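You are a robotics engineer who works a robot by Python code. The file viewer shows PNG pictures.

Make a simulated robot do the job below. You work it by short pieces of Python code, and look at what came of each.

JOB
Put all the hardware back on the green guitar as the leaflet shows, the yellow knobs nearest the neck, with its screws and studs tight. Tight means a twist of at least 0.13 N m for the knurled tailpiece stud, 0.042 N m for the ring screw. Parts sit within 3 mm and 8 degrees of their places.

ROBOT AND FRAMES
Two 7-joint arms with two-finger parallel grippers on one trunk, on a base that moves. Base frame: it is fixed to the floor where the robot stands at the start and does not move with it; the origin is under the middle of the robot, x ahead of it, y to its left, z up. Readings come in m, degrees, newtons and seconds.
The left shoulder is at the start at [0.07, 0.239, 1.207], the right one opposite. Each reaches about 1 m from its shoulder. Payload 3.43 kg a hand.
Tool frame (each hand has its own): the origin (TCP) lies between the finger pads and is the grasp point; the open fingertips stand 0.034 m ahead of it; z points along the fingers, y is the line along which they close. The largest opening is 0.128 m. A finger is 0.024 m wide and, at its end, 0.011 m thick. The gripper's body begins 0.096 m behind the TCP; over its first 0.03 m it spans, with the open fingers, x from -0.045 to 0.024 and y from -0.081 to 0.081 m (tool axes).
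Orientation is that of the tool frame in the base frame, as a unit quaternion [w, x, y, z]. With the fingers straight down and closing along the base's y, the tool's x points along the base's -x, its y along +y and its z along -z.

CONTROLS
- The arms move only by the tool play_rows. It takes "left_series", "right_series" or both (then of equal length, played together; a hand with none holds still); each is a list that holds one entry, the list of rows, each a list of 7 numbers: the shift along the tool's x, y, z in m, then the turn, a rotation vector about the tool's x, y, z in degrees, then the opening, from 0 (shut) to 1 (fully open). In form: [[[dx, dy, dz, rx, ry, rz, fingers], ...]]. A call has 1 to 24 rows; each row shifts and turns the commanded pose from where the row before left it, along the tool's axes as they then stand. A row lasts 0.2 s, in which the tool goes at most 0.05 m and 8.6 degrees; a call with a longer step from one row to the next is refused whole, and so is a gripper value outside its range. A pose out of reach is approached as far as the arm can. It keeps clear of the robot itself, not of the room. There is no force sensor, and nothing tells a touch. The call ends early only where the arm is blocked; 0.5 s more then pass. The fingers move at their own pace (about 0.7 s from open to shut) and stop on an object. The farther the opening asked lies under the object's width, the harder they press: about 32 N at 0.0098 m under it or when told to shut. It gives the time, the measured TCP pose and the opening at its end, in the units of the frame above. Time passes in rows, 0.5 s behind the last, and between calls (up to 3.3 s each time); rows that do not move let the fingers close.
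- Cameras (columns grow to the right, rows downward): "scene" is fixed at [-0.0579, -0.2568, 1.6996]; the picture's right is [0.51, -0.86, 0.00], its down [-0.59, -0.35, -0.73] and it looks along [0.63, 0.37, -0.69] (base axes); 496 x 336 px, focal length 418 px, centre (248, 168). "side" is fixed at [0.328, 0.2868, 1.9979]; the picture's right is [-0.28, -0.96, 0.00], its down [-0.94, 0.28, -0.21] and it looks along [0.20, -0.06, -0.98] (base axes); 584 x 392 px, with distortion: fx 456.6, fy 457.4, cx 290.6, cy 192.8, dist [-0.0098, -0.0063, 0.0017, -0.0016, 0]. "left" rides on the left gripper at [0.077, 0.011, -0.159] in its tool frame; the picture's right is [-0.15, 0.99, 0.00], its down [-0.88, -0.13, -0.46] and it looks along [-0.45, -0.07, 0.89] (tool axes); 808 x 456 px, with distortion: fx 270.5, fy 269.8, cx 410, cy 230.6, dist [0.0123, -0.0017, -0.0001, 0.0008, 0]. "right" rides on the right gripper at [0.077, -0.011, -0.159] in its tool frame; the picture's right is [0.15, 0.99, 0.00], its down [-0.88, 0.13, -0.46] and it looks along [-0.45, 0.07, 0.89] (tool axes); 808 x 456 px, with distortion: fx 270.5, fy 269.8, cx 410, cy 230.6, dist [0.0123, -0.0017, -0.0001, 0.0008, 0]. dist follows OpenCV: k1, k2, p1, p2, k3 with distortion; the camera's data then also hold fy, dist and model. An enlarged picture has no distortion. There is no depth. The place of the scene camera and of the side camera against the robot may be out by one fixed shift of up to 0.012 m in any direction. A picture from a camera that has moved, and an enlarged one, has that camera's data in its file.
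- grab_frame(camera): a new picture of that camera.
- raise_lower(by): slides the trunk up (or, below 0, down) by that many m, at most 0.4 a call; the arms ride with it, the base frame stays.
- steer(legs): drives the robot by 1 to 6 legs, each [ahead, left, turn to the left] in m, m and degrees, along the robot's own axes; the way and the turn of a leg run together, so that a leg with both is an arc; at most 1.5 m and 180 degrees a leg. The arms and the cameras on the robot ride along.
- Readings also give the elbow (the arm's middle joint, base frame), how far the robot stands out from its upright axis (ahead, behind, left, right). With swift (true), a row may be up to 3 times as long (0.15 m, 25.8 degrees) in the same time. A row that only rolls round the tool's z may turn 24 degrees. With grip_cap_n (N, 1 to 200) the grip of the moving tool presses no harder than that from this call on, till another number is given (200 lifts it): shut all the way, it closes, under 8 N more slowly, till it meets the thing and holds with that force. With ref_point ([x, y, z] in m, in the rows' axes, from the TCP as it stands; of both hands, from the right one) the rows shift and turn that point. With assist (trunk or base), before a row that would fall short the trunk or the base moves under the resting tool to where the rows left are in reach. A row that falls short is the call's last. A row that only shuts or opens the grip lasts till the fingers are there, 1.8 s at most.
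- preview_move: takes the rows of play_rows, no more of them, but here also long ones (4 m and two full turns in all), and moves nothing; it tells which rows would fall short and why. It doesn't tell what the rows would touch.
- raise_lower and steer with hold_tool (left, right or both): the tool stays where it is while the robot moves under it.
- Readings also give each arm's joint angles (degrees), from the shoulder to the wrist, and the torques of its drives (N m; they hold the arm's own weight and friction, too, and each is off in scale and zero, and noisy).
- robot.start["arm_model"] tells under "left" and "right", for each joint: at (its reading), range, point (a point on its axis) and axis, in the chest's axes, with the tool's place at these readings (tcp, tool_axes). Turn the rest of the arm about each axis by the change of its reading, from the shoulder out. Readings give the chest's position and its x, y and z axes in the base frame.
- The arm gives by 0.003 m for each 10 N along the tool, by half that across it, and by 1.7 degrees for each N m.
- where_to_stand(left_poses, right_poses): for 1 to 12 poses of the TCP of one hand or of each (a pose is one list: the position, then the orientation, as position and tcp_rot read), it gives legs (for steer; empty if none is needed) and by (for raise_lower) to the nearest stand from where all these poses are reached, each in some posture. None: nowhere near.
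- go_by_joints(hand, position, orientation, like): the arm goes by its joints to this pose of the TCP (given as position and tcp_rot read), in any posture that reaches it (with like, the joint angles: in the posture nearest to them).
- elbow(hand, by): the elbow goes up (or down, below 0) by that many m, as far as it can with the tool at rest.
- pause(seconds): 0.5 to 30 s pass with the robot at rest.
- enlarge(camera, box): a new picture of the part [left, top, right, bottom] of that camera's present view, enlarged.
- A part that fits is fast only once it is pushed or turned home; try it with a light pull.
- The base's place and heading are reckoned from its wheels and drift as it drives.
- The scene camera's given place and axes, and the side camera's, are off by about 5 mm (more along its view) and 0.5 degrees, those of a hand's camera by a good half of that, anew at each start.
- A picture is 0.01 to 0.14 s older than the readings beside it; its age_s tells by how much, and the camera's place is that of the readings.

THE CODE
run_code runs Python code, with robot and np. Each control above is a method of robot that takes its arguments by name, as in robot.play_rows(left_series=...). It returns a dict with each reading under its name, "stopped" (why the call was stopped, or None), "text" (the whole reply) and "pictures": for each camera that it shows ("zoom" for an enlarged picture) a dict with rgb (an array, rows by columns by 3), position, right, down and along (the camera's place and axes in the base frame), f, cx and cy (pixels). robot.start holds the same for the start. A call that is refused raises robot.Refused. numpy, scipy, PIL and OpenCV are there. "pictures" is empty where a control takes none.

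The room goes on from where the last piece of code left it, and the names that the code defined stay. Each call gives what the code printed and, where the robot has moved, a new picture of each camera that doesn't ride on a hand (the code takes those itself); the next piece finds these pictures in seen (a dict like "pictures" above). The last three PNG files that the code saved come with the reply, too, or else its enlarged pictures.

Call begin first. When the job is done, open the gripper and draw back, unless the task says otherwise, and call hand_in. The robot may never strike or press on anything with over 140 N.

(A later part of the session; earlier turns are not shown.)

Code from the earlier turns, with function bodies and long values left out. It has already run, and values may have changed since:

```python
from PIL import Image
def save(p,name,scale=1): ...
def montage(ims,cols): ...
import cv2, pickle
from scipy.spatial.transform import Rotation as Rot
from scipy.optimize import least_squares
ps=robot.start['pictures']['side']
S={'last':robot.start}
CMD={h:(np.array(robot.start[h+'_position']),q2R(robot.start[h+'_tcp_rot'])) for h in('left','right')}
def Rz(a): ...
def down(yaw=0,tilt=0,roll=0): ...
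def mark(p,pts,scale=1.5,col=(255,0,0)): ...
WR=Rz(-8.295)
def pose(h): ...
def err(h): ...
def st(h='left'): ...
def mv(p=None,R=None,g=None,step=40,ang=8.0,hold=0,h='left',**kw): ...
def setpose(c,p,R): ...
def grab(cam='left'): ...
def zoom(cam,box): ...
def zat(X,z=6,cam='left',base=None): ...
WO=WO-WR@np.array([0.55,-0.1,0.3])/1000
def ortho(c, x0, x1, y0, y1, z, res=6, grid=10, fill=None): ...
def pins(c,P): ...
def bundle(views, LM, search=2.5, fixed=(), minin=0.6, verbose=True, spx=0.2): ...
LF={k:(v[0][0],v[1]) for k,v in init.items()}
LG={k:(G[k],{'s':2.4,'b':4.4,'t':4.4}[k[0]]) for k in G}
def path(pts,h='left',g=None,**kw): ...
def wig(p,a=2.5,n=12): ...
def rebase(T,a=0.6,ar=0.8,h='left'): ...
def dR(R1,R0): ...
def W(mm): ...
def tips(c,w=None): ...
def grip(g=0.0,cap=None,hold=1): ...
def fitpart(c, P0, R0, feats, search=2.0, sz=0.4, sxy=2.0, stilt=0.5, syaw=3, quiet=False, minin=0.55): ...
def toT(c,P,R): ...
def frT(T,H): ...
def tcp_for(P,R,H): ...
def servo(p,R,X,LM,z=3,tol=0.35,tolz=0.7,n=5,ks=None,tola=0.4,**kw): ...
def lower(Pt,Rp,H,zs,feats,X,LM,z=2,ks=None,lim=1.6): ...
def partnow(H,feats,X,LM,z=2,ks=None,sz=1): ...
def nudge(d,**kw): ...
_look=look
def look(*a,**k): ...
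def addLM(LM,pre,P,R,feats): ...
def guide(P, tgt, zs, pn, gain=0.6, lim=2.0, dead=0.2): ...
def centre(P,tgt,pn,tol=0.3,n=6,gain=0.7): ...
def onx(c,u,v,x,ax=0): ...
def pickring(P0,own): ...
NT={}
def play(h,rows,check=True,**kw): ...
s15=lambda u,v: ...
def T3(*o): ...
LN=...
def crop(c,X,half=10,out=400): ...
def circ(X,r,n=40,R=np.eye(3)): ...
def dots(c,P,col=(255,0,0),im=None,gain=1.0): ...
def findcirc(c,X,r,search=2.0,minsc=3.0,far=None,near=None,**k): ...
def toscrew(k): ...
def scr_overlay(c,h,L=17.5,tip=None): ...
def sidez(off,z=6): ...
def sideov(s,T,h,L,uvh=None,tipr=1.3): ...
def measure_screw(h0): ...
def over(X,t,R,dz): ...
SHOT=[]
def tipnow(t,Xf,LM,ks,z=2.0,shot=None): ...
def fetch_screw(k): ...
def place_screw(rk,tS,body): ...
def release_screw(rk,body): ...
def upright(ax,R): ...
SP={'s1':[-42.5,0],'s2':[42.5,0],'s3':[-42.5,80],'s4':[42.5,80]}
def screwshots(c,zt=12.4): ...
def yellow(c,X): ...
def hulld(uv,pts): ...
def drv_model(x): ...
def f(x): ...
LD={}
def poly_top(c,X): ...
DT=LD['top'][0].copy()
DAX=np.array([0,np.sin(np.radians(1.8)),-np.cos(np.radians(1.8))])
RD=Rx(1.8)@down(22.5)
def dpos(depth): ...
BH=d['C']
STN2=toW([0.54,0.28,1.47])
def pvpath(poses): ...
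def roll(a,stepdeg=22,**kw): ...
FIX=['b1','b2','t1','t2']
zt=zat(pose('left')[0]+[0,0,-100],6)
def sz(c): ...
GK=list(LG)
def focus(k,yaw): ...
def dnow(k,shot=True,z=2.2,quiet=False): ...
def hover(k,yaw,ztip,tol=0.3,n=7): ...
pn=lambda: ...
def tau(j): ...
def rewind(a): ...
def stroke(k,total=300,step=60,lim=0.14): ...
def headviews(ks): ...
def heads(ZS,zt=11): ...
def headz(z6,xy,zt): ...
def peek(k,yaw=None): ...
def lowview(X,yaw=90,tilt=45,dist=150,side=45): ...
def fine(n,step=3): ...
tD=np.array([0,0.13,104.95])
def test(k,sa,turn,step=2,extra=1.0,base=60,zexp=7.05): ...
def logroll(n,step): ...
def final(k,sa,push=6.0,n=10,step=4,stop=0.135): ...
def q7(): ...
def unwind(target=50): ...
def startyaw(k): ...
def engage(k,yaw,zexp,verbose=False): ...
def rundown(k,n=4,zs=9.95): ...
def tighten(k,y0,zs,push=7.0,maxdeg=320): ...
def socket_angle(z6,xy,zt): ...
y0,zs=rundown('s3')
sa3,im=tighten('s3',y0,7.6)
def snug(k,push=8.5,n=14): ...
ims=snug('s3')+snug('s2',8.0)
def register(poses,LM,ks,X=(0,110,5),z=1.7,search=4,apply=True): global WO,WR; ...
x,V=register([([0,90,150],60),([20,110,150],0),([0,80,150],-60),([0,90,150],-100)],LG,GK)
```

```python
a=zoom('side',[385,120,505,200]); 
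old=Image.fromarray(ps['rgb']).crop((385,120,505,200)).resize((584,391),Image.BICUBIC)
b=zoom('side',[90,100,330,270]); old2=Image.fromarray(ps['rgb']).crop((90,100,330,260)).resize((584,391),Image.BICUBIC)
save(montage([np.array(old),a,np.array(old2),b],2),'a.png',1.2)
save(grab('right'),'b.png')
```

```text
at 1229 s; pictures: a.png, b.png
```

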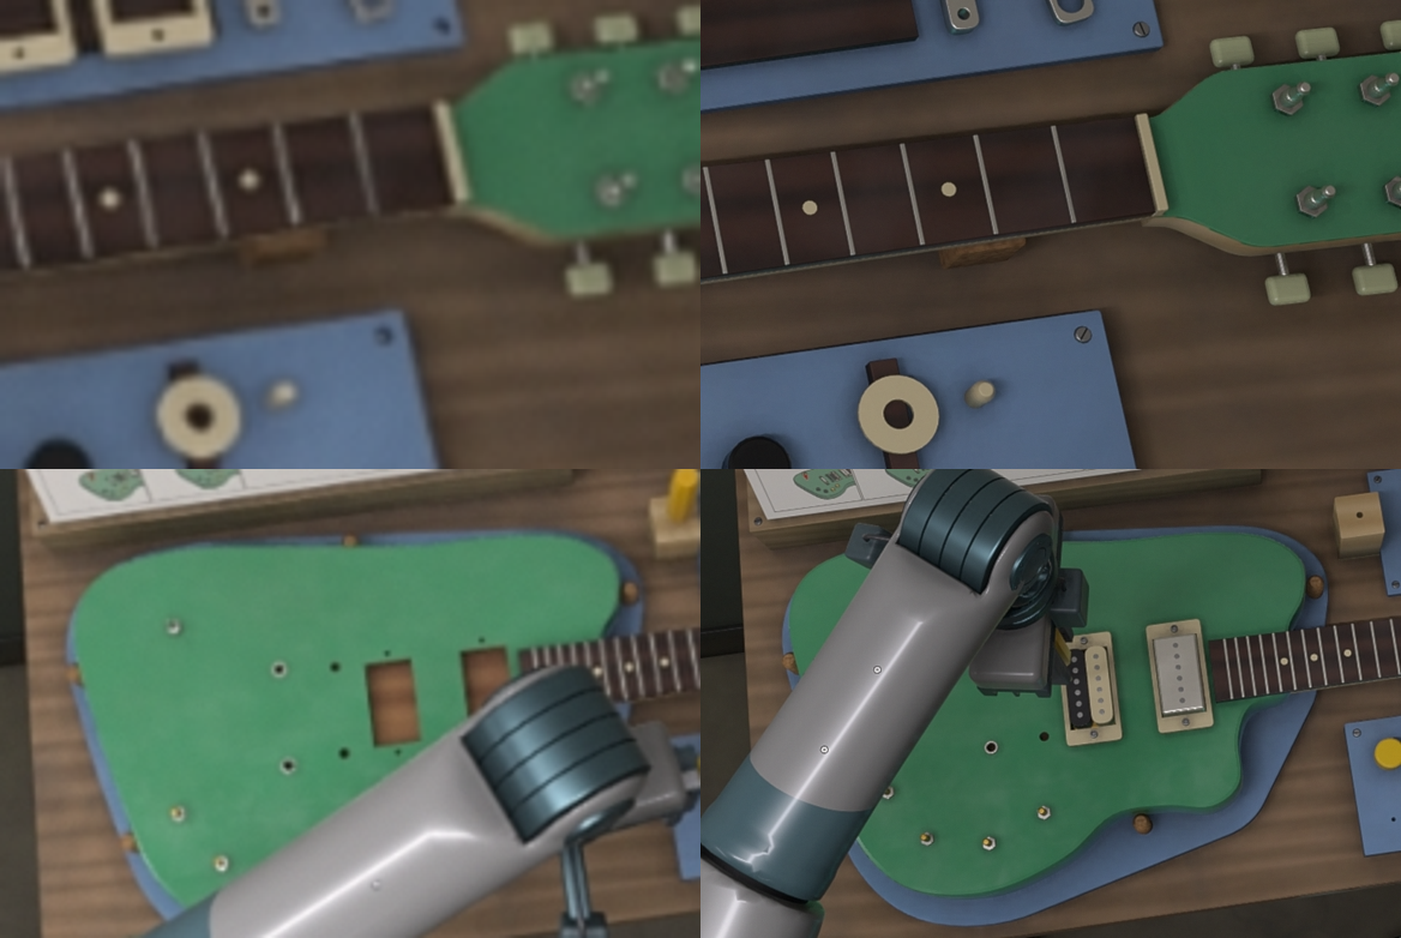

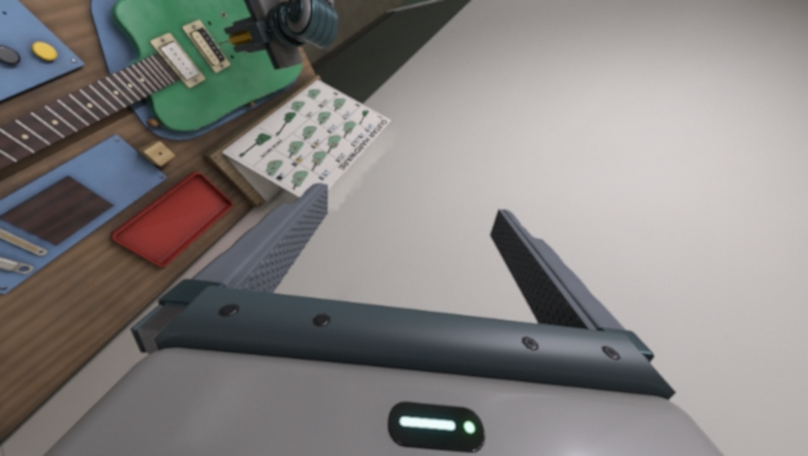

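```python
def regfit(V,LM,ks,search=4,tilt=0.15):
    ob=[]
    for i,c in enumerate(V):
        setpose(c,*c['T0'])
        for k in ks:
            v=LM[k]; d=findcirc(c,v[0],v[1],search,**(v[2] if len(v)>2 else {}))
            if d and d['inl']>0.65 and abs(d['r']/v[1]-1)<0.12: ob.append((i,k,d['uv']))
    def f(x):
        Rg=Rot.from_rotvec(x[3:6],degrees=True).as_matrix(); dv=x[6:].reshape(-1,6)
        for c,d in zip(V,dv): setpose(c,c['T0'][0]+d[:3],Rot.from_rotvec(d[3:],degrees=True).as_matrix()@c['T0'][1])
        return np.concatenate([(pins(V[i],x[:3]+Rg@LM[k][0])-uv)/0.2 for i,k,uv in ob]+[(dv[:,:3]/0.45).ravel(),(dv[:,3:]/0.05).ravel(),x[3:5]/tilt])
    s=least_squares(f,np.zeros(6+6*len(V))); s=least_squares(f,s.x,loss='soft_l1',f_scale=2); r=f(s.x)[:2*len(ob)].reshape(-1,2)*0.2
    print('guitar shift',s.x[:6].round(2),'n',len(ob),'res',{k:round(float(np.mean([np.linalg.norm(r[j]) for j,o in enumerate(ob) if o[1]==k])),1) for k in sorted(set(o[1] for o in ob))})
    print(s.x[6:].reshape(-1,6).round(2))
    return s.x[:6]
LMx={k:LG[k] for k in FIX}; LMx.update({k:LD[k] for k in('d0','d1')})
x=regfit(V,LMx,list(LMx),tilt=1); x=regfit(V,LG,GK,tilt=1)
save(np.zeros((8,8,3),np.uint8),'a.png')
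```

```text
guitar shift [-0.56  0.76 -0.27  0.19  0.04 -0.35] n 16 res {'b1': 0.1, 'b2': 0.1, 'd0': 0.2, 'd1': 0.2, 't1': 0.0, 't2': 0.0}
[[ 0.01 -0.24 -0.01 -0.01 -0.    0.  ]
 [-0.07  0.28  0.3   0.01  0.    0.  ]
 [ 0.36 -0.35 -0.11 -0.01 -0.01 -0.01]
 [-0.3   0.31 -0.16  0.01  0.01  0.  ]]
guitar shift [ 0.21  0.76 -1.67  1.01  0.54 -0.09] n 40 res {'b1': 0.6, 'b2': 0.3, 'pm0': 0.8, 'pm2': 0.4, 'pm5': 0.6, 't1': 0.4, 't2': 0.3, 'z0': 0.4, 'z1': 0.4, 'z2': 0.2, 'z3': 1.2, 'z4': 0.2}
[[-0.26 -0.56  1.38 -0.02  0.01 -0.12]
 [ 0.01  0.45  0.07  0.   -0.   -0.03]
 [ 0.49 -0.28 -0.7  -0.   -0.02  0.03]
 [-0.19  0.37 -0.28  0.01  0.01  0.1 ]]
at 1229 s; pictures: a.png
```

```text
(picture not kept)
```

```python
def reframe(x,pics=()):
    global WO,WR,BH,DT,DAX,RD
    t=np.array([x[0],x[1],0.]); Rg=Rz(x[5]); f=lambda X:Rg.T@(np.array(X)-t)
    WO=WO+WR@t/1000; WR=WR@Rg
    for LM in(LN,LF):
        for k in LM: LM[k]=(f(LM[k][0]),*LM[k][1:])
    BH=f(BH); DT=f(DT); DAX=Rg.T@DAX; RD=Rg.T@RD
    for h in CMD: CMD[h]=(f(CMD[h][0]),Rg.T@CMD[h][1])
    for c in pics: c['T0']=(f(c['T0'][0]),Rg.T@c['T0'][1]); setpose(c,*c['T0'])
x=regfit(V,LMx,list(LMx)); reframe(x,V)
LG.update({k:LD[k] for k in('d0','d1')})
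SKH=dict(sign=1,fixr=True,rtol=0,minsc=2.0)
for k,xy in SP.items(): LG[k]=(np.array([*xy,10.2]),2.25,SKH)
bundle(V,LG,1.8,fixed=FIX+['d0','d1'])
GK=list(LG)
save(mark(V[1],{k:v[0] for k,v in LG.items()},1),'a.png')
```

```text
guitar shift [-0.56  0.76 -0.18  0.13 -0.   -0.35] n 16 res {'b1': 0.1, 'b2': 0.1, 'd0': 0.2, 'd1': 0.1, 't1': 0.0, 't2': 0.0}
[[ 0.02 -0.25 -0.04 -0.01 -0.    0.  ]
 [-0.08  0.29  0.4  -0.01  0.01  0.01]
 [ 0.37 -0.35 -0.13 -0.01 -0.01 -0.01]
 [-0.29  0.31 -0.2   0.01  0.01  0.  ]]
pm0 [-24.4    0.52  13.07] r 2.4 n 2 res [0. 0.]
pm2 [-4.39  0.45 12.99] r 2.36 n 2 res [0. 0.]
pm5 [25.67  0.32 12.71] r 2.31 n 2 res [0. 0.]
z0 [25.18 89.45 12.  ] r 2.3 n 4 res [0.  0.1 0.  0. ]
z1 [25.31 70.39 12.06] r 2.31 n 4 res [0.2 0.1 0.3 0. ]
z2 [ 5.09 89.45 11.96] r 2.25 n 4 res [0. 0. 0. 0.]
z3 [-4.72 70.36 11.9 ] r 2.35 n 4 res [0.1 0.2 0.2 3.7]
z4 [-24.98  89.46  12.09] r 2.17 n 4 res [0.  0.  0.  0.1]
z5 [-24.88  70.38  12.18] r 2.47 n 4 res [0.1 0.1 0.1 0.1]
s1 [-42.63   0.1   11.11] r 2.25 n 2 res [0.  0.1]
s2 [42.61 -0.22 10.09] r 2.25 n 2 res [0.1 0.1]
s3 [-42.52  79.87   9.7 ] r 2.25 n 2 res [0. 0.]
s4 [42.98 79.91  9.05] r 2.25 n 2 res [0. 0.]
dv [[-0.06, -0.45, 0.15, -0.01, 0.0, -0.03], [-0.08, 0.49, 0.48, -0.07, 0.01, 0.01], [0.4, -0.34, -0.2, -0.01, -0.01, 0.0], [-0.29, 0.29, -0.12, 0.01, 0.01, -0.01]]
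at 1229 s; pictures: a.png
```

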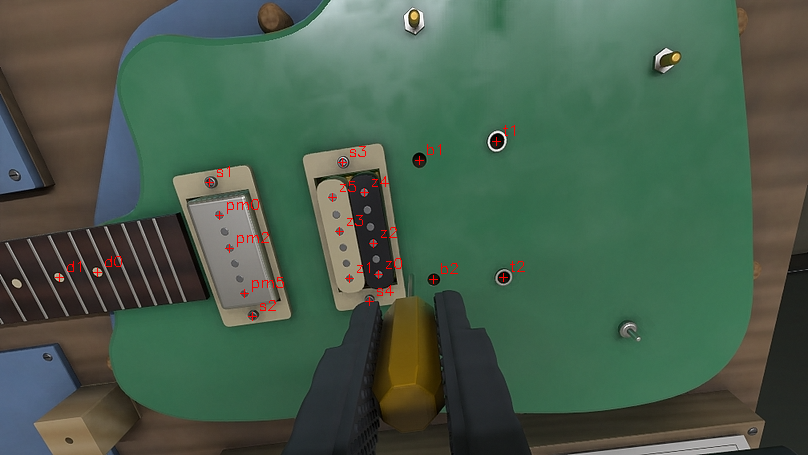

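```python
def relocate(V,LM,k,z,search=1.5):
    v=LM[k]; X=np.array([v[0][0],v[0][1],z]); C=[d['C'] for d in (findcirc(c,X,v[1],search,**(v[2] if len(v)>2 else {})) for c in V) if d and d['inl']>0.6]
    if C: LM[k]=(np.median(C,0),*v[1:])
    return LM[k][0].round(2),len(C)
for k in('pm0','pm2','pm5'): print(k,relocate(V,LG,k,12.3))
for k,xy in SP.items(): LG[k]=(np.array([*xy,10.2]),2.25,SKH)
mv([-60,40,150],down(0),hold=1); zt2=zat(pose('left')[0]+[0,0,-100],6)
ims=[]
for zz in(zt,zt2):
    p,R=zz['T']; ims.append(dots(crop(zz,p+R@[0,0,100],8,400),[p+R@[0,0,z] for z in range(90,116,2)],gain=1.4))
save(np.hstack(ims),'a.png')
```

```text
pm0 (array([-24.32,   0.31,  12.3 ]), 2)
pm2 (array([-4.27,  0.26, 12.3 ]), 2)
pm5 (array([25.78,  0.21, 12.3 ]), 2)
at 1232 s; pictures: scene, side, a.png
```

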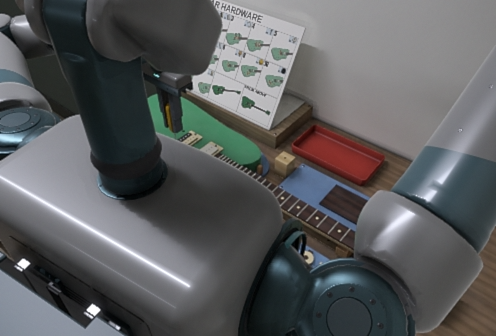

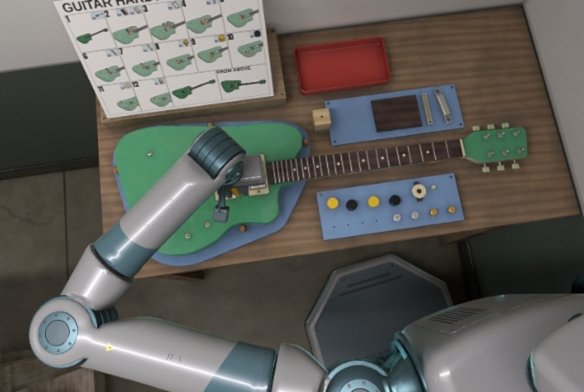

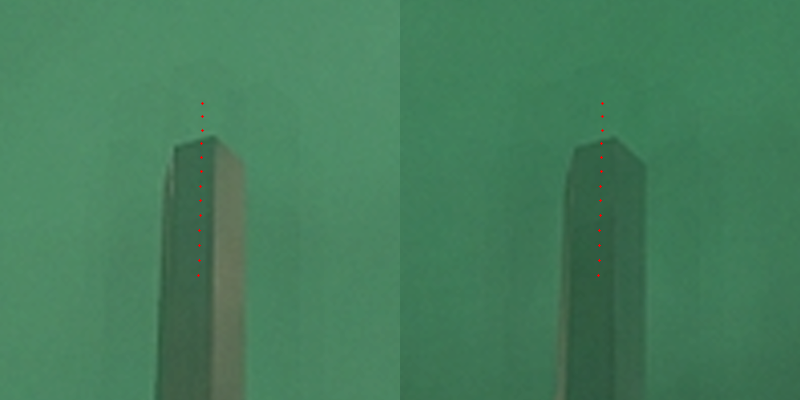

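```python
ims=snug('s3')+snug('s2',8.0); save(montage(ims,4),'a.png',0.6)
```

```text
headz (np.float64(9.62), np.float64(9.0), np.float64(1.0))
engage s3 tip [-0.06 -0.05  7.23] load 1.1 ok
n 10 tip [-0.02 -0.09  7.14] cmd-true [ -0.3   0.3 -10.4] q7 106.3 tau [6.79, 2.06, 1.86, -0.73, -0.3, 1.34, -0.1]
n 9 tip [ 0.04 -0.13  6.94] cmd-true [ -0.4  -0.3 -10.2] q7 70.3 tau [8.87, 1.89, 2.59, -0.8, -0.38, 0.73, -0.14]
36 deg [-12, -11, -8, -14, -15, -16, -10, -13, -14] last8 -0.126
headz (np.float64(9.9), np.float64(8.0), np.float64(1.0))
socket (19.6, 0.68) -> (11.5, 0.69)
headz (np.float64(8.87), np.float64(8.0), np.float64(1.0))
engage s2 tip [-0.02 -0.1   6.56] load 1.7 ok
n 6 tip [-0.08 -0.17  6.74] cmd-true [ 0.8  0.5 -9.5] q7 146.3 tau [11.96, 1.67, 2.93, 0.41, 0.27, 0.37, -0.07]
n 16 tip [ 0.05 -0.2   6.65] cmd-true [ 0.4  1.1 -9.4] q7 107.0 tau [12.11, 0.4, 3.08, 0.43, 0.39, 0.62, -0.12]
40 deg [-14, -14, -14, -4, -15, -14, -13, -13, -15, -12] last8 -0.125
headz (np.float64(9.18), np.float64(8.0), np.float64(1.0))
socket (53.8, 0.69) -> (47.6, 0.7)
at 1284 s; pictures: scene, side, a.png
```

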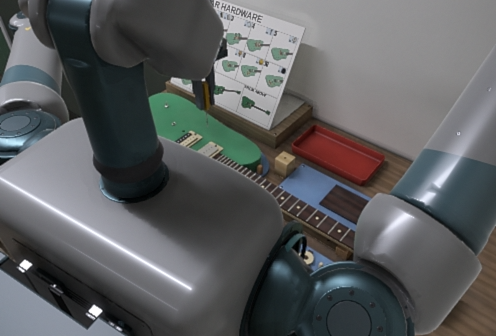

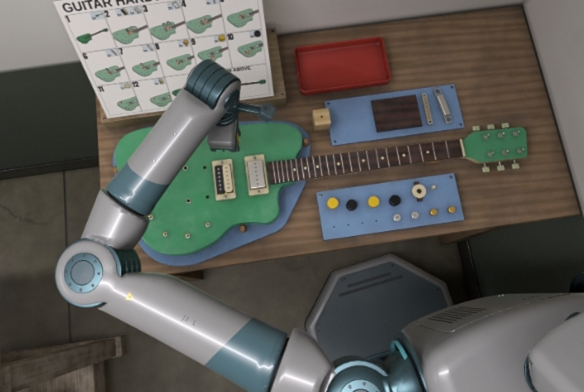

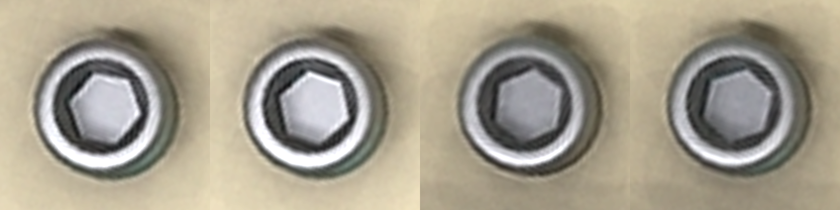

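```python
mv([60,-40,170],down(22.5)); LB={'hole':(BH,3.0)}
Rv=down(22.5+0.35)
mv(np.array([BH[0],BH[1],30])-Rv@tD,Rv,hold=1)
c=servo(np.array([BH[0],BH[1],16])-Rv@tD,Rv,BH,LB,4,tol=0.4,tolz=1.5,n=5,step=10)
z6=zat(BH,6); setpose(z6,*c['T']); save(dots(crop(z6,BH+[0,0,4],15,400),circ(BH,3)),'a.png')
b=tau(2)
for zz in(8,2,-5,-20,-35,-46):
    mv(np.array([BH[0],BH[1],zz])-Rv@tD,step=6,hold=1); print(zz,err('left')[0].round(1),S['last']['left_joint torques'])
    if b-tau(2)>1.6: print('load'); break
```

```text
servo 1 [-1.81 -1.14  1.15] [-0.09 -0.21 -0.02]
servo 1 [0.05 1.6  0.39] [-0.12 -0.2   0.01]
servo 1 [ 0.58 -0.58 -0.99] [-0.05 -0.2  -0.02]
servo 1 [-0.38 -0.93 -0.97] [-0.07 -0.28 -0.04]
servo 1 [ 0.24  0.08 -0.48] [-0.06 -0.18 -0.08]
8 [ 0.2  0.6 -1.2] [26.91, 1.22, 10.0, 0.77, 0.01, 0.11, -0.02]
2 [-1.3  1.1  0. ] [26.92, 1.41, 10.38, 0.62, -0.02, 0.01, -0.08]
-5 [-0.6  0.6 -0.1] [26.79, 0.37, 10.15, 0.83, 0.03, 0.15, 0.0]
-20 [ 0.6 -0.6  3. ] [27.07, 0.12, 10.03, 0.65, 0.0, 0.13, -0.08]
-35 [1.4 0.9 1.3] [26.84, 1.21, 9.86, 1.17, 0.02, 0.13, -0.02]
-46 [ 0.7 -0.4 -0.3] [26.75, 1.45, 10.14, 1.26, 0.0, 0.06, 0.01]
at 1297 s; pictures: scene, side, a.png
```

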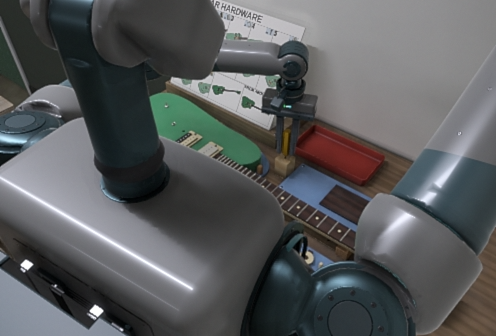

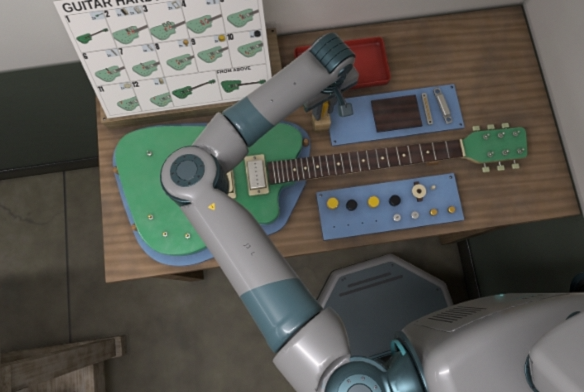

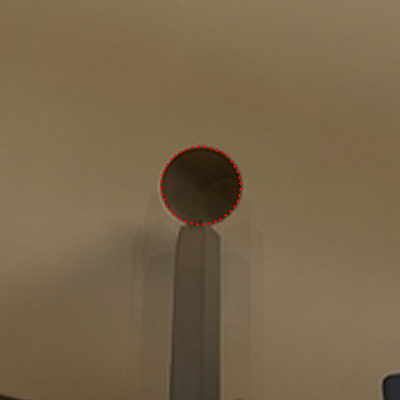

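```python
for zz in(-49.5,-51,-52):
    mv(np.array([BH[0],BH[1],zz])-Rv@tD,step=3,hold=1); print(zz,S['last']['left_joint torques'])
    if b-tau(2)>0.9: break
grip(W(50)); nudge([0,0,100],step=25)
c=zat([125,-178,40],2.6); save(c,'b.png',0.6)
mv([-60,-260,150],down(0)); 
for k in list(LN):
    if k[0]=='w' and k[1]!='a': LN.pop(k)
X=LN['p1'][0]; mv([X[0]+10,X[1],50],down(0),g=W(36),hold=1)
c=look(X+[15,0,0],LN,2.2); 
ims=[]
e=NT['e']; Xo=np.array([-146.97,-367.98,-27.31])
ims.append(dots(crop(e,Xo,16,500),np.r_[circ(Xo,8.9),circ(Xo-[0,0,3.5],8.9),circ(Xo+[0,0,9],2.3,16),circ(Xo,2.3,16)],gain=1.4))
Xo=np.array([-146.94,-412.89,-21.85])
ims.append(dots(crop(e,Xo-[0,0,3],16,500),np.r_[circ(Xo,8.0),circ(Xo-[0,0,8],8.0),circ([Xo[0],Xo[1],-35.7],4,16)],gain=1.4))
Xo=np.array([-85.6,-425.4,-19.7])
ims.append(dots(crop(e,Xo-[0,0,7],16,500),np.r_[circ(Xo,2.5,16),circ(Xo-[0,0,4],4.5,24),circ([Xo[0],Xo[1],-35.7],4.5,24)],gain=1.4))
save(np.hstack(ims),'a.png')
```

```text
-49.5 [26.82, 0.47, 9.98, 0.8, 0.04, 0.0, -0.03]
-51 [26.85, 1.41, 9.9, 0.83, 0.02, 0.13, -0.05]
-52 [27.16, 0.33, 9.91, 0.77, 0.06, 0.08, -0.09]
w 49.9
loc ['p1', 'p2', 'u1', 'u2', 'y1', 'n1', 'y2', 'n2'] d [-0.98 -0.16 -0.99 -0.01  0.01 -0.05] res 0.97
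at 1304 s; pictures: scene, side, b.png, a.png
```

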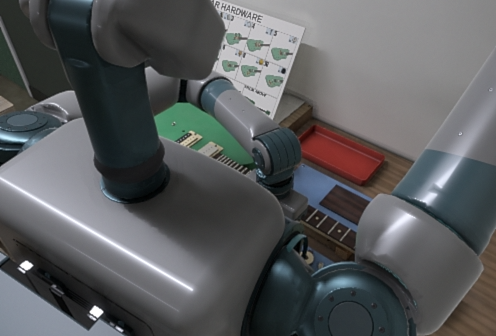

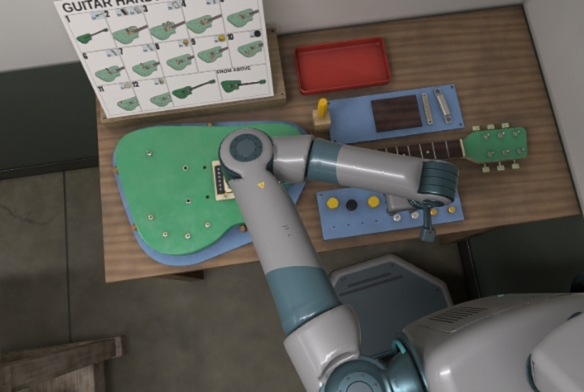

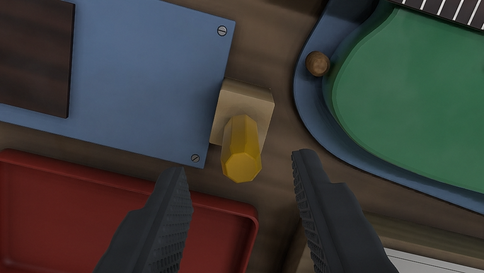

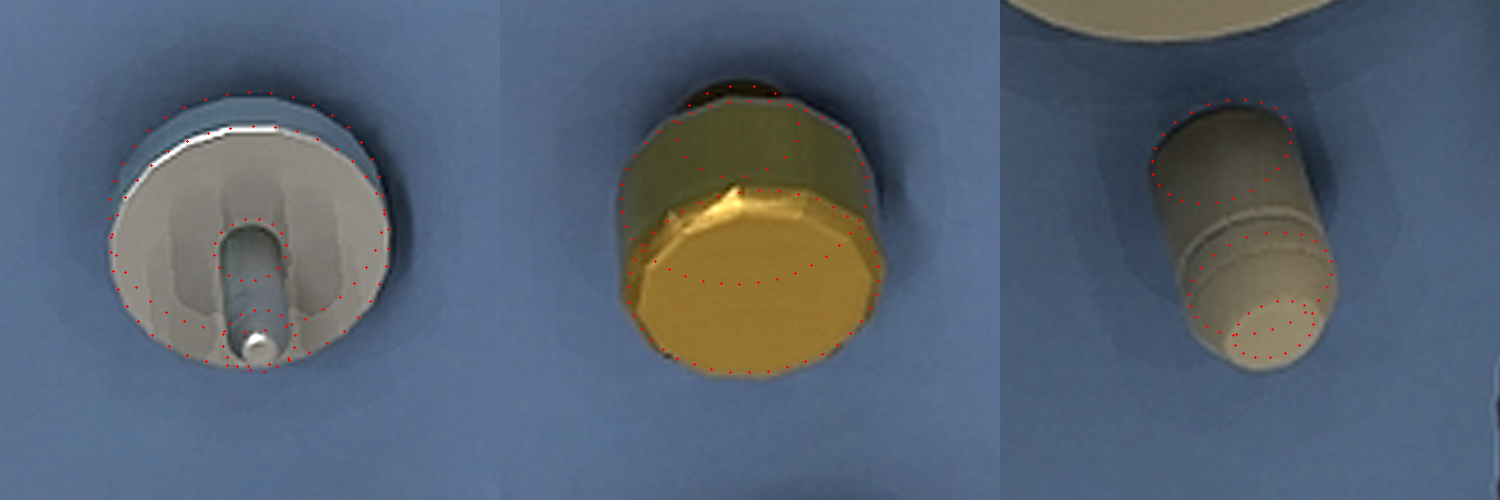

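```python
FP=[([0,0,0],8.9)]
def pick(k,depth,open_,cap,lift=25,yaw=0,LM=None,xoff=0,tol=0.45,focus=(12,0,0),z=2.3):
    LM=LM or LN; X=LM[k][0]; R=down(yaw); base=X-R@[xoff,0.13,0]
    mv([base[0],base[1],X[2]+75],R,g=W(open_),hold=1)
    c=servo([base[0],base[1],X[2]+34+6],R,X+focus,LM,z,tol=0.7,n=3,step=15); assert k in c['nm'],c['nm']
    c=servo([base[0],base[1],X[2]+34-depth],R,X+focus,LM,z,tol=tol,tolz=0.45,n=6,step=5); assert k in c['nm'],c['nm']
    v=LM[k]; d=findcirc(c,X,v[1],1.0,**(v[2] if len(v)>2 else {})); h=toT(c,d['C'],np.eye(3))[0]; print('h',h.round(2),c['nm'])
    grip(0,cap); LM.pop(k)
    nudge([0,0,min(lift,14)],step=3); nudge([0,0,30],step=12); return h
def inhand(h,r,search=1.5,**kw):
    p,R=pose('left'); z=zat(p+R@h,6); p,R=z['T']; d=findcirc(z,p+R@h,r,search,**kw)
    return z,(R.T@(d['C']-p) if d else None),d
h=pick('p1',2.9,32,30)
z,h1,d=inhand(h,8.9); print(h1,d['r'],d['inl'])
p,R=z['T']; save(dots(crop(z,p+R@h1,16,600),np.r_[circ(p+R@h1,8.9,40,R),circ(p+R@h1,2,16,R),circ(p+R@(h1-[0,0,10]),1.1,12,R),circ(p+R@(h1+[0,0,15]),4,20,R)],gain=1.4),'a.png')
```

```text
servo 5 [-0.02  0.9  -1.  ] [ 0.28 -0.06 -0.14]
servo 5 [ 0.06  0.13 -0.9 ] [ 0.24 -0.08 -0.18]
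servo 5 [ 0.18  0.09 -0.82] [ 0.25 -0.08 -0.15]
servo 6 [ 0.54 -0.02 -1.42] [ 0.23 -0.07 -0.14]
servo 6 [-0.68 -0.42 -0.11] [ 0.19 -0.05 -0.15]
servo 6 [-0.09 -0.1   0.31] [ 0.25 -0.08 -0.13]
h [-0.06  0.   31.41] ['p1', 'p2', 'u1', 'n1', 'y2', 'n2']
w 16.5
[-0.5939  0.1171 31.4153] 8.9205436325274 0.4791666666666667
at 1312 s; pictures: scene, side, a.png
```

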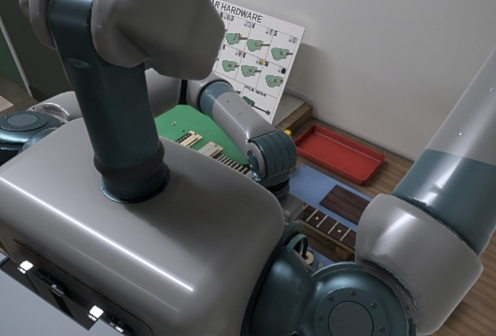

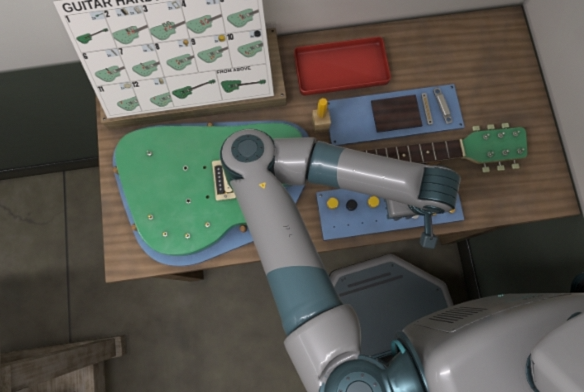

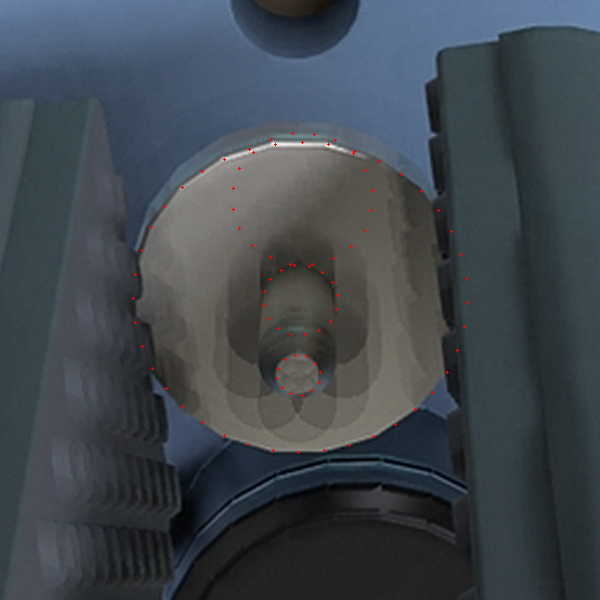

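```python
import inspect
st()
```

```text
l pos [-145.  -323.8   49.4] err [-0.6  0.8  1.6] [ 0.24 -0.1  -0.07] w 16.5 q [ 76  12 -93 133  76 -95 112] tau [21.37, -0.95, 8.5, 2.06, 0.18, -0.05, 0.0]
at 1312 s; pictures: none, as the robot has not moved
```

```python
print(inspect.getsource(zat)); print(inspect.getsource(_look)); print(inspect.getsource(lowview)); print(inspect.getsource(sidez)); print(STN2)
mv([-145,-324,150],down(0),step=30)
mv([-100,0,150],down(0),hold=1)
st()
p,R=pose('left'); X=p+R@h1
a=zat(X,6,'scene'); b=zat(X,6,'side')
save(montage([crop(a,X,50,500)['rgb'],crop(b,X,50,500)['rgb']]),'a.png')
```

```text
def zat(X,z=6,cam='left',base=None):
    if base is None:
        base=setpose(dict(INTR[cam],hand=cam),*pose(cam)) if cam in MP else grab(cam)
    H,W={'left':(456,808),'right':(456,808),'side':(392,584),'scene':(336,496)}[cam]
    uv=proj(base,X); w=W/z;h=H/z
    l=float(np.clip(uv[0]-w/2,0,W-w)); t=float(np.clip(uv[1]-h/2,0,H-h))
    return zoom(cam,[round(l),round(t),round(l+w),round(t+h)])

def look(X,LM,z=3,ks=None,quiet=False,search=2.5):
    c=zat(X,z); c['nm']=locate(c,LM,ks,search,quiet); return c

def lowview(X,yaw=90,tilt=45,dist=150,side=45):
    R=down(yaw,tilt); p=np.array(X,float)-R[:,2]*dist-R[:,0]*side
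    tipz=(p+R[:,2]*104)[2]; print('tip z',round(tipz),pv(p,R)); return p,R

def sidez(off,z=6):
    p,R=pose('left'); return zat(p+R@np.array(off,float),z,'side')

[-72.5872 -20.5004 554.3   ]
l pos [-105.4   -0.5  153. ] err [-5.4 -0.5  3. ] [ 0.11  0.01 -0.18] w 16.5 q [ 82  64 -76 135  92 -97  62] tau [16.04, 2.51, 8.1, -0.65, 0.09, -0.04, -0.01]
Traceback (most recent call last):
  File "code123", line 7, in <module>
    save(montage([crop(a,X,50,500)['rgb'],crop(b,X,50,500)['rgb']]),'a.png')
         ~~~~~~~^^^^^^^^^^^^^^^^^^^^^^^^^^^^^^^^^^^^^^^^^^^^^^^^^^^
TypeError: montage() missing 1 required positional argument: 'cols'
at 1316 s; pictures: scene, side, 2592_zoom.png, 2594_zoom.png
```

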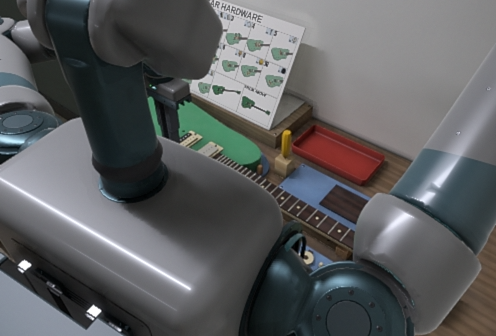

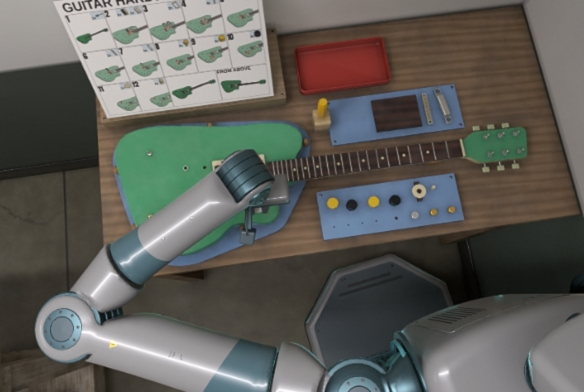

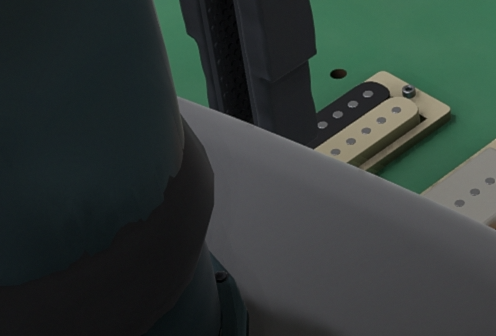

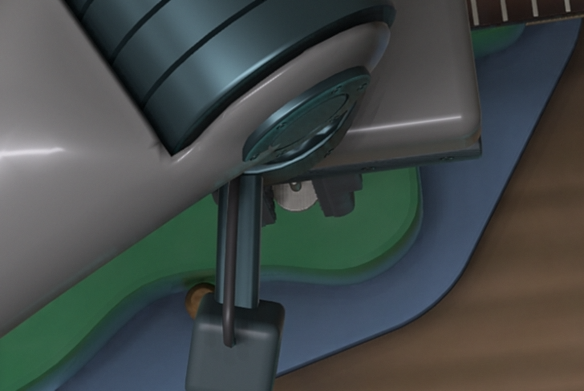

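```python
mv([0,100,130],down(35),hold=1)
st()
p,R=pose('left'); X=p+R@h1
a=zat(X,6,'scene')
save(crop(a,X,40,600)['rgb'],'a.png')
```

```text
l pos [ -0.6 101.8 134. ] err [-0.6  1.8  4. ] [-0.    0.   -0.22] w 16.5 q [ 82  64 -78 110  88 -95  72] tau [18.34, 3.64, 9.89, 0.34, 0.02, 0.12, -0.03]
at 1318 s; pictures: scene, side, a.png
```

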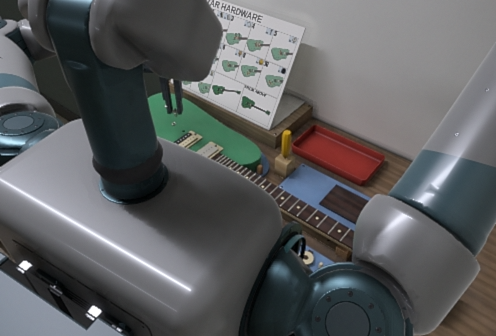

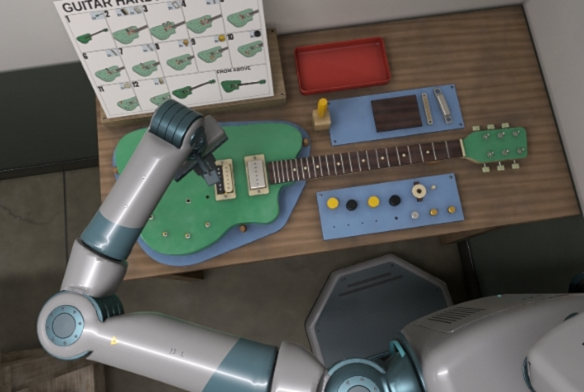

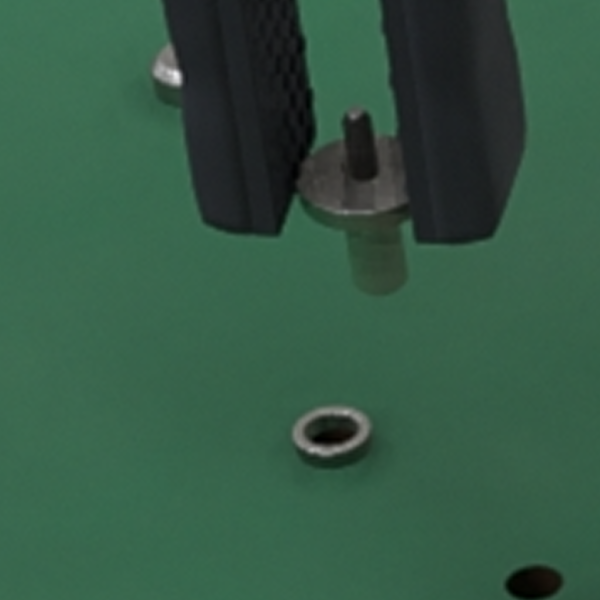

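```python
R=down(-90); B1=LG['b1'][0].copy(); B2=LG['b2'][0].copy(); print(B1,B2,LG.keys())
mv([-37,124,130],down(-30)); mv([-37,124,100],R,hold=1)
c=servo(over(B1,h1,R,32),R,B1+[0,-10,0],LG,2.0,tol=0.8,n=3,step=15)
print(c['nm']); z,h,d=inhand(h1,8.9); print(h)
save(c['rgb'],'a.png'); save(crop(z,z['T'][0]+z['T'][1]@h1,25,500)['rgb'],'b.png'); st()
```

```text
[-37. 124.   0.] [ 37. 124.   0.] dict_keys(['b1', 'b2', 't1', 't2', 'pm0', 'pm2', 'pm5', 'z0', 'z1', 'z2', 'z3', 'z4', 'z5', 'd0', 'd1', 's1', 's2', 's3', 's4'])
servo 7 [-0.61  0.73  1.75] [ 0.03 -0.27 -0.12]
servo 8 [ 0.66 -0.18  0.5 ] [ 0.01 -0.23 -0.12]
['b1', 'b2', 't1', 't2', 'z0', 'z1', 'z2', 's3']
[-0.5684 -0.1223 31.4143]
l pos [-36.7 124.8  64.5] err [0.4 0.3 1.1] [ 0.01 -0.16 -0.11] w 16.5 q [ 74  69 -80 114  82 -87 -55] tau [16.14, 5.48, 9.59, 0.74, -0.03, 0.12, 0.0]
at 1324 s; pictures: scene, side, a.png, b.png
```

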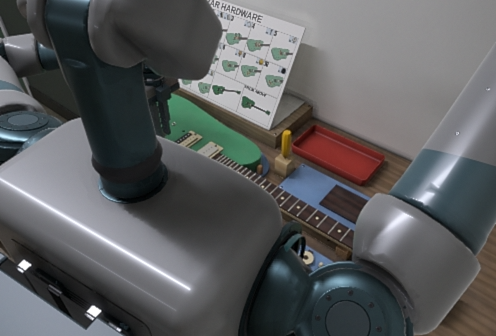

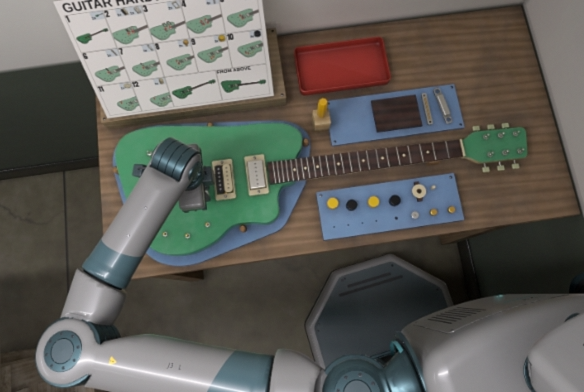

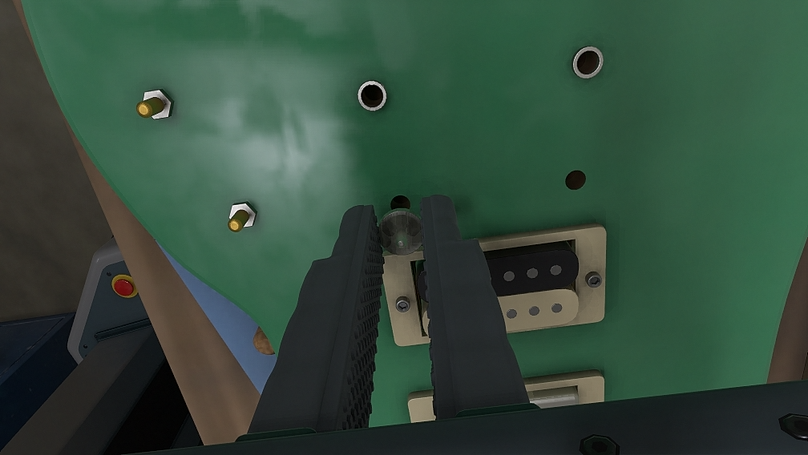

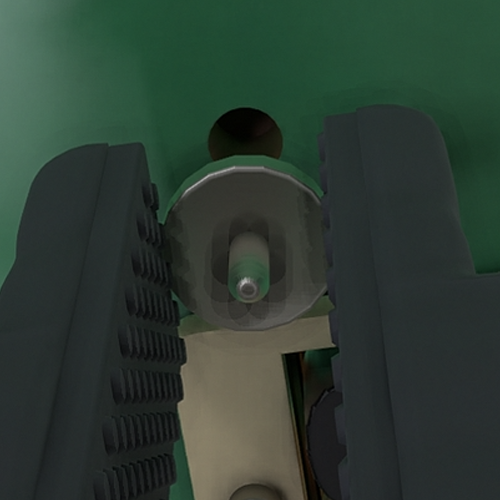

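```python
h1=np.array([-0.58,0.05,31.42]); ks=[k for k in LG if k!='b1']
SHOT.clear()
c=servo(over(B1,h1,R,20.5),R,B1+[15,0,0],LG,2.0,tol=0.3,tolz=0.8,n=5,ks=ks,step=5)
pn=lambda: tipnow(h1,B1+[15,0,0],LG,ks,2.0,shot=(h1,20))
c,P=pn()
c,P=guide(P,B1,[18,16,14,12],pn,lim=1.8)
save(montage(SHOT,3),'a.png')
```

```text
servo 6 [1.75 0.12 1.44] [ 0.04 -0.26 -0.13]
servo 6 [-0.23  0.14 -0.07] [ 0.02 -0.34 -0.13]
n 6 tip [-37.04 124.15  20.43] cmd-true [ 0.2 -0.1  0.1] tau [16.18, 6.62, 9.66, 1.05, 0.16, 0.06, -0.07]
n 6 tip [-36.56 123.9   17.14] cmd-true [-0.3  0.1  0.9] tau [16.23, 5.96, 9.42, 0.73, -0.01, 0.12, 0.0]
n 6 tip [-36.42 123.97  16.69] cmd-true [-0.7  0.  -0.6] tau [15.6, 6.78, 8.95, 0.38, -0.15, 0.13, -0.07]
n 6 tip [-37.36 123.92  12.37] cmd-true [-0.1  0.1  1.7] tau [16.13, 7.02, 9.44, 1.19, -0.02, 0.05, -0.03]
n 6 tip [-36.88 123.65  11.11] cmd-true [-0.4  0.4  1. ] tau [16.16, 6.09, 9.48, 0.91, -0.01, 0.12, -0.03]
at 1328 s; pictures: scene, side, a.png
```

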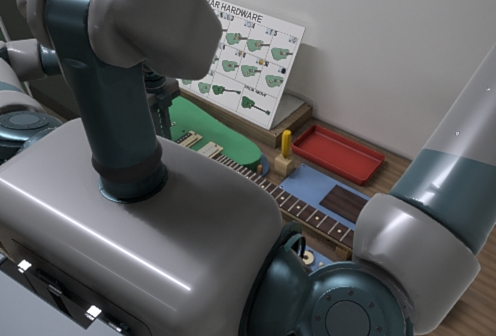

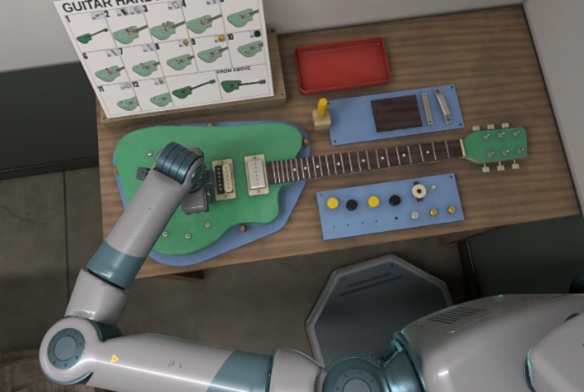

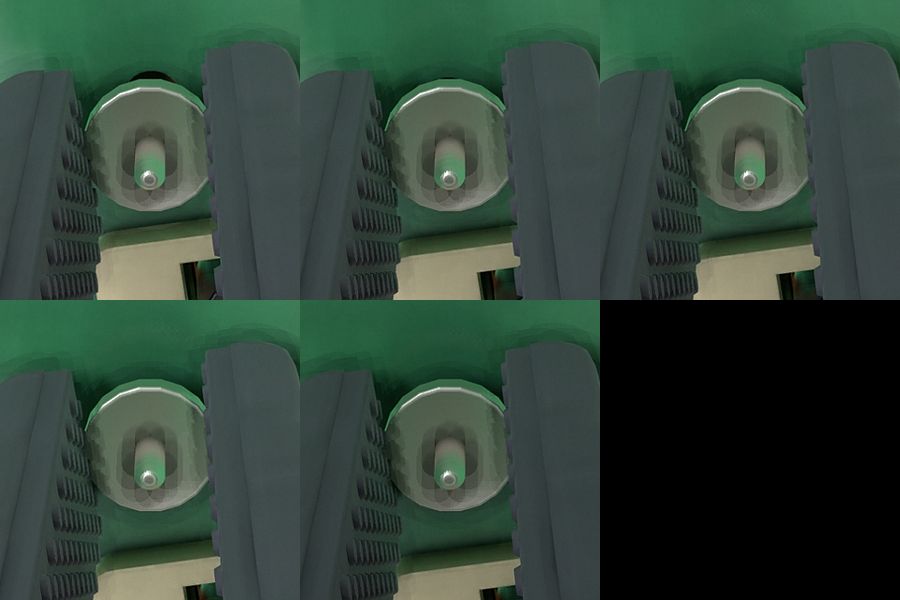

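```python
SHOT.clear()
for i in range(7):
    e=B1[:2]-P[:2]; e[np.abs(e)<0.2]=0
    nudge([*(e*0.5),-1.8],step=3); c,P=pn()
    if tau(2)<8.0: break
save(montage(SHOT,3),'a.png'); z,h,d=inhand(h1,8.9); print(h)
```

```text
n 6 tip [-37.44 123.42   9.53] cmd-true [0.2 0.8 0.7] tau [16.12, 6.67, 9.42, 0.8, 0.01, 0.13, -0.06]
n 6 tip [-37.47 123.42   8.35] cmd-true [0.5 1.1 0.1] tau [15.51, 7.2, 9.03, 1.52, 0.35, -0.06, -0.05]
n 6 tip [-37.53 123.6    6.55] cmd-true [0.9 1.2 0.1] tau [14.68, 7.84, 8.43, 1.23, 0.41, -0.47, -0.08]
n 6 tip [-37.46 123.85   5.68] cmd-true [ 1.   1.1 -0.8] tau [15.14, 6.57, 8.18, 0.52, 0.13, -0.33, -0.09]
n 6 tip [-37.45 123.85   5.63] cmd-true [ 1.2  1.1 -2.6] tau [13.0, 6.06, 7.08, 0.22, -0.15, 0.06, -0.07]
[-0.5911 -0.0524 31.4194]
at 1330 s; pictures: scene, side, a.png
```

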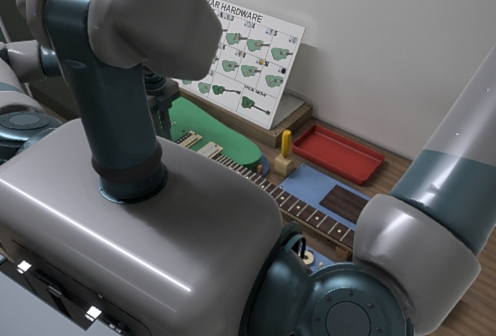

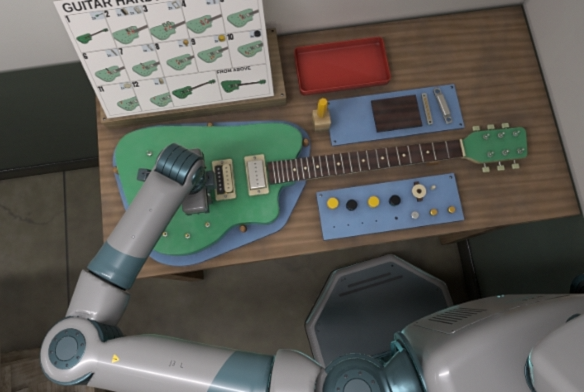

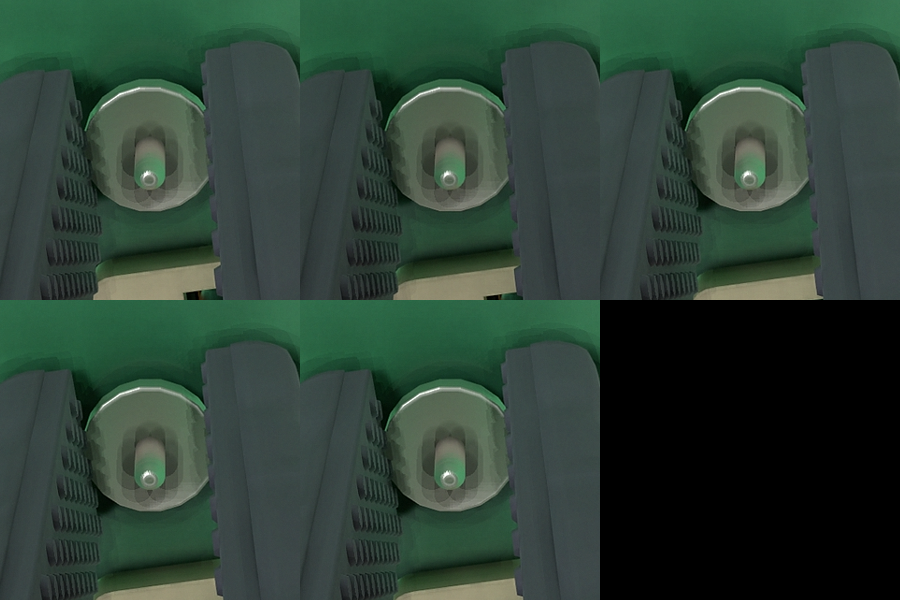

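```python
SHOT.clear()
nudge([-1.0,-0.9,0]); c,P=pn()
for i in range(2):
    nudge([0,0,-1.5],step=3); c,P=pn()
z,h,d=inhand(h1,8.9); print(h)
for dz in [3,2.5,1.5,1.5,1.5]:
    nudge([0,0,dz],step=3); c,P=pn()
z,h,d=inhand(h1,8.9); print(h)
save(montage(SHOT,4),'a.png')
```

```text
n 6 tip [-37.45 123.84   5.64] cmd-true [ 0.2  0.3 -2.6] tau [11.77, 6.38, 6.05, 1.05, 0.24, 0.13, -0.06]
n 6 tip [-37.45 123.81   5.57] cmd-true [ 0.3  0.3 -4. ] tau [10.93, 5.4, 5.36, 0.5, 0.21, 0.23, -0.05]
n 6 tip [-37.45 123.81   5.59] cmd-true [ 0.3  0.3 -5.5] tau [10.15, 4.92, 4.57, 0.32, 0.22, 0.22, -0.07]
[-0.5863 -0.0352 31.4193]
n 6 tip [-37.43 123.79   5.51] cmd-true [ 0.2  0.3 -2.4] tau [13.33, 5.3, 6.77, 1.32, 0.37, 0.31, 0.01]
n 6 tip [-37.39 123.78   5.6 ] cmd-true [ 0.   0.3 -0. ] tau [15.89, 5.67, 8.68, 0.55, 0.11, 0.2, -0.08]
n 6 tip [-37.33 123.92   5.59] cmd-true [-0.   0.1  1.5] tau [15.84, 7.43, 9.46, 0.97, -0.04, 0.05, -0.07]
n 6 tip [-36.9  123.96   6.03] cmd-true [-0.5  0.1  2.5] tau [17.06, 6.29, 9.83, 0.78, 0.13, -0.04, 0.01]
n 6 tip [-37.31 123.96   8.37] cmd-true [-0.1  0.1  1.7] tau [17.16, 7.43, 9.76, 0.74, 0.12, -0.1, -0.09]
[-0.5899 -0.063  31.4197]
at 1335 s; pictures: scene, side, a.png
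```

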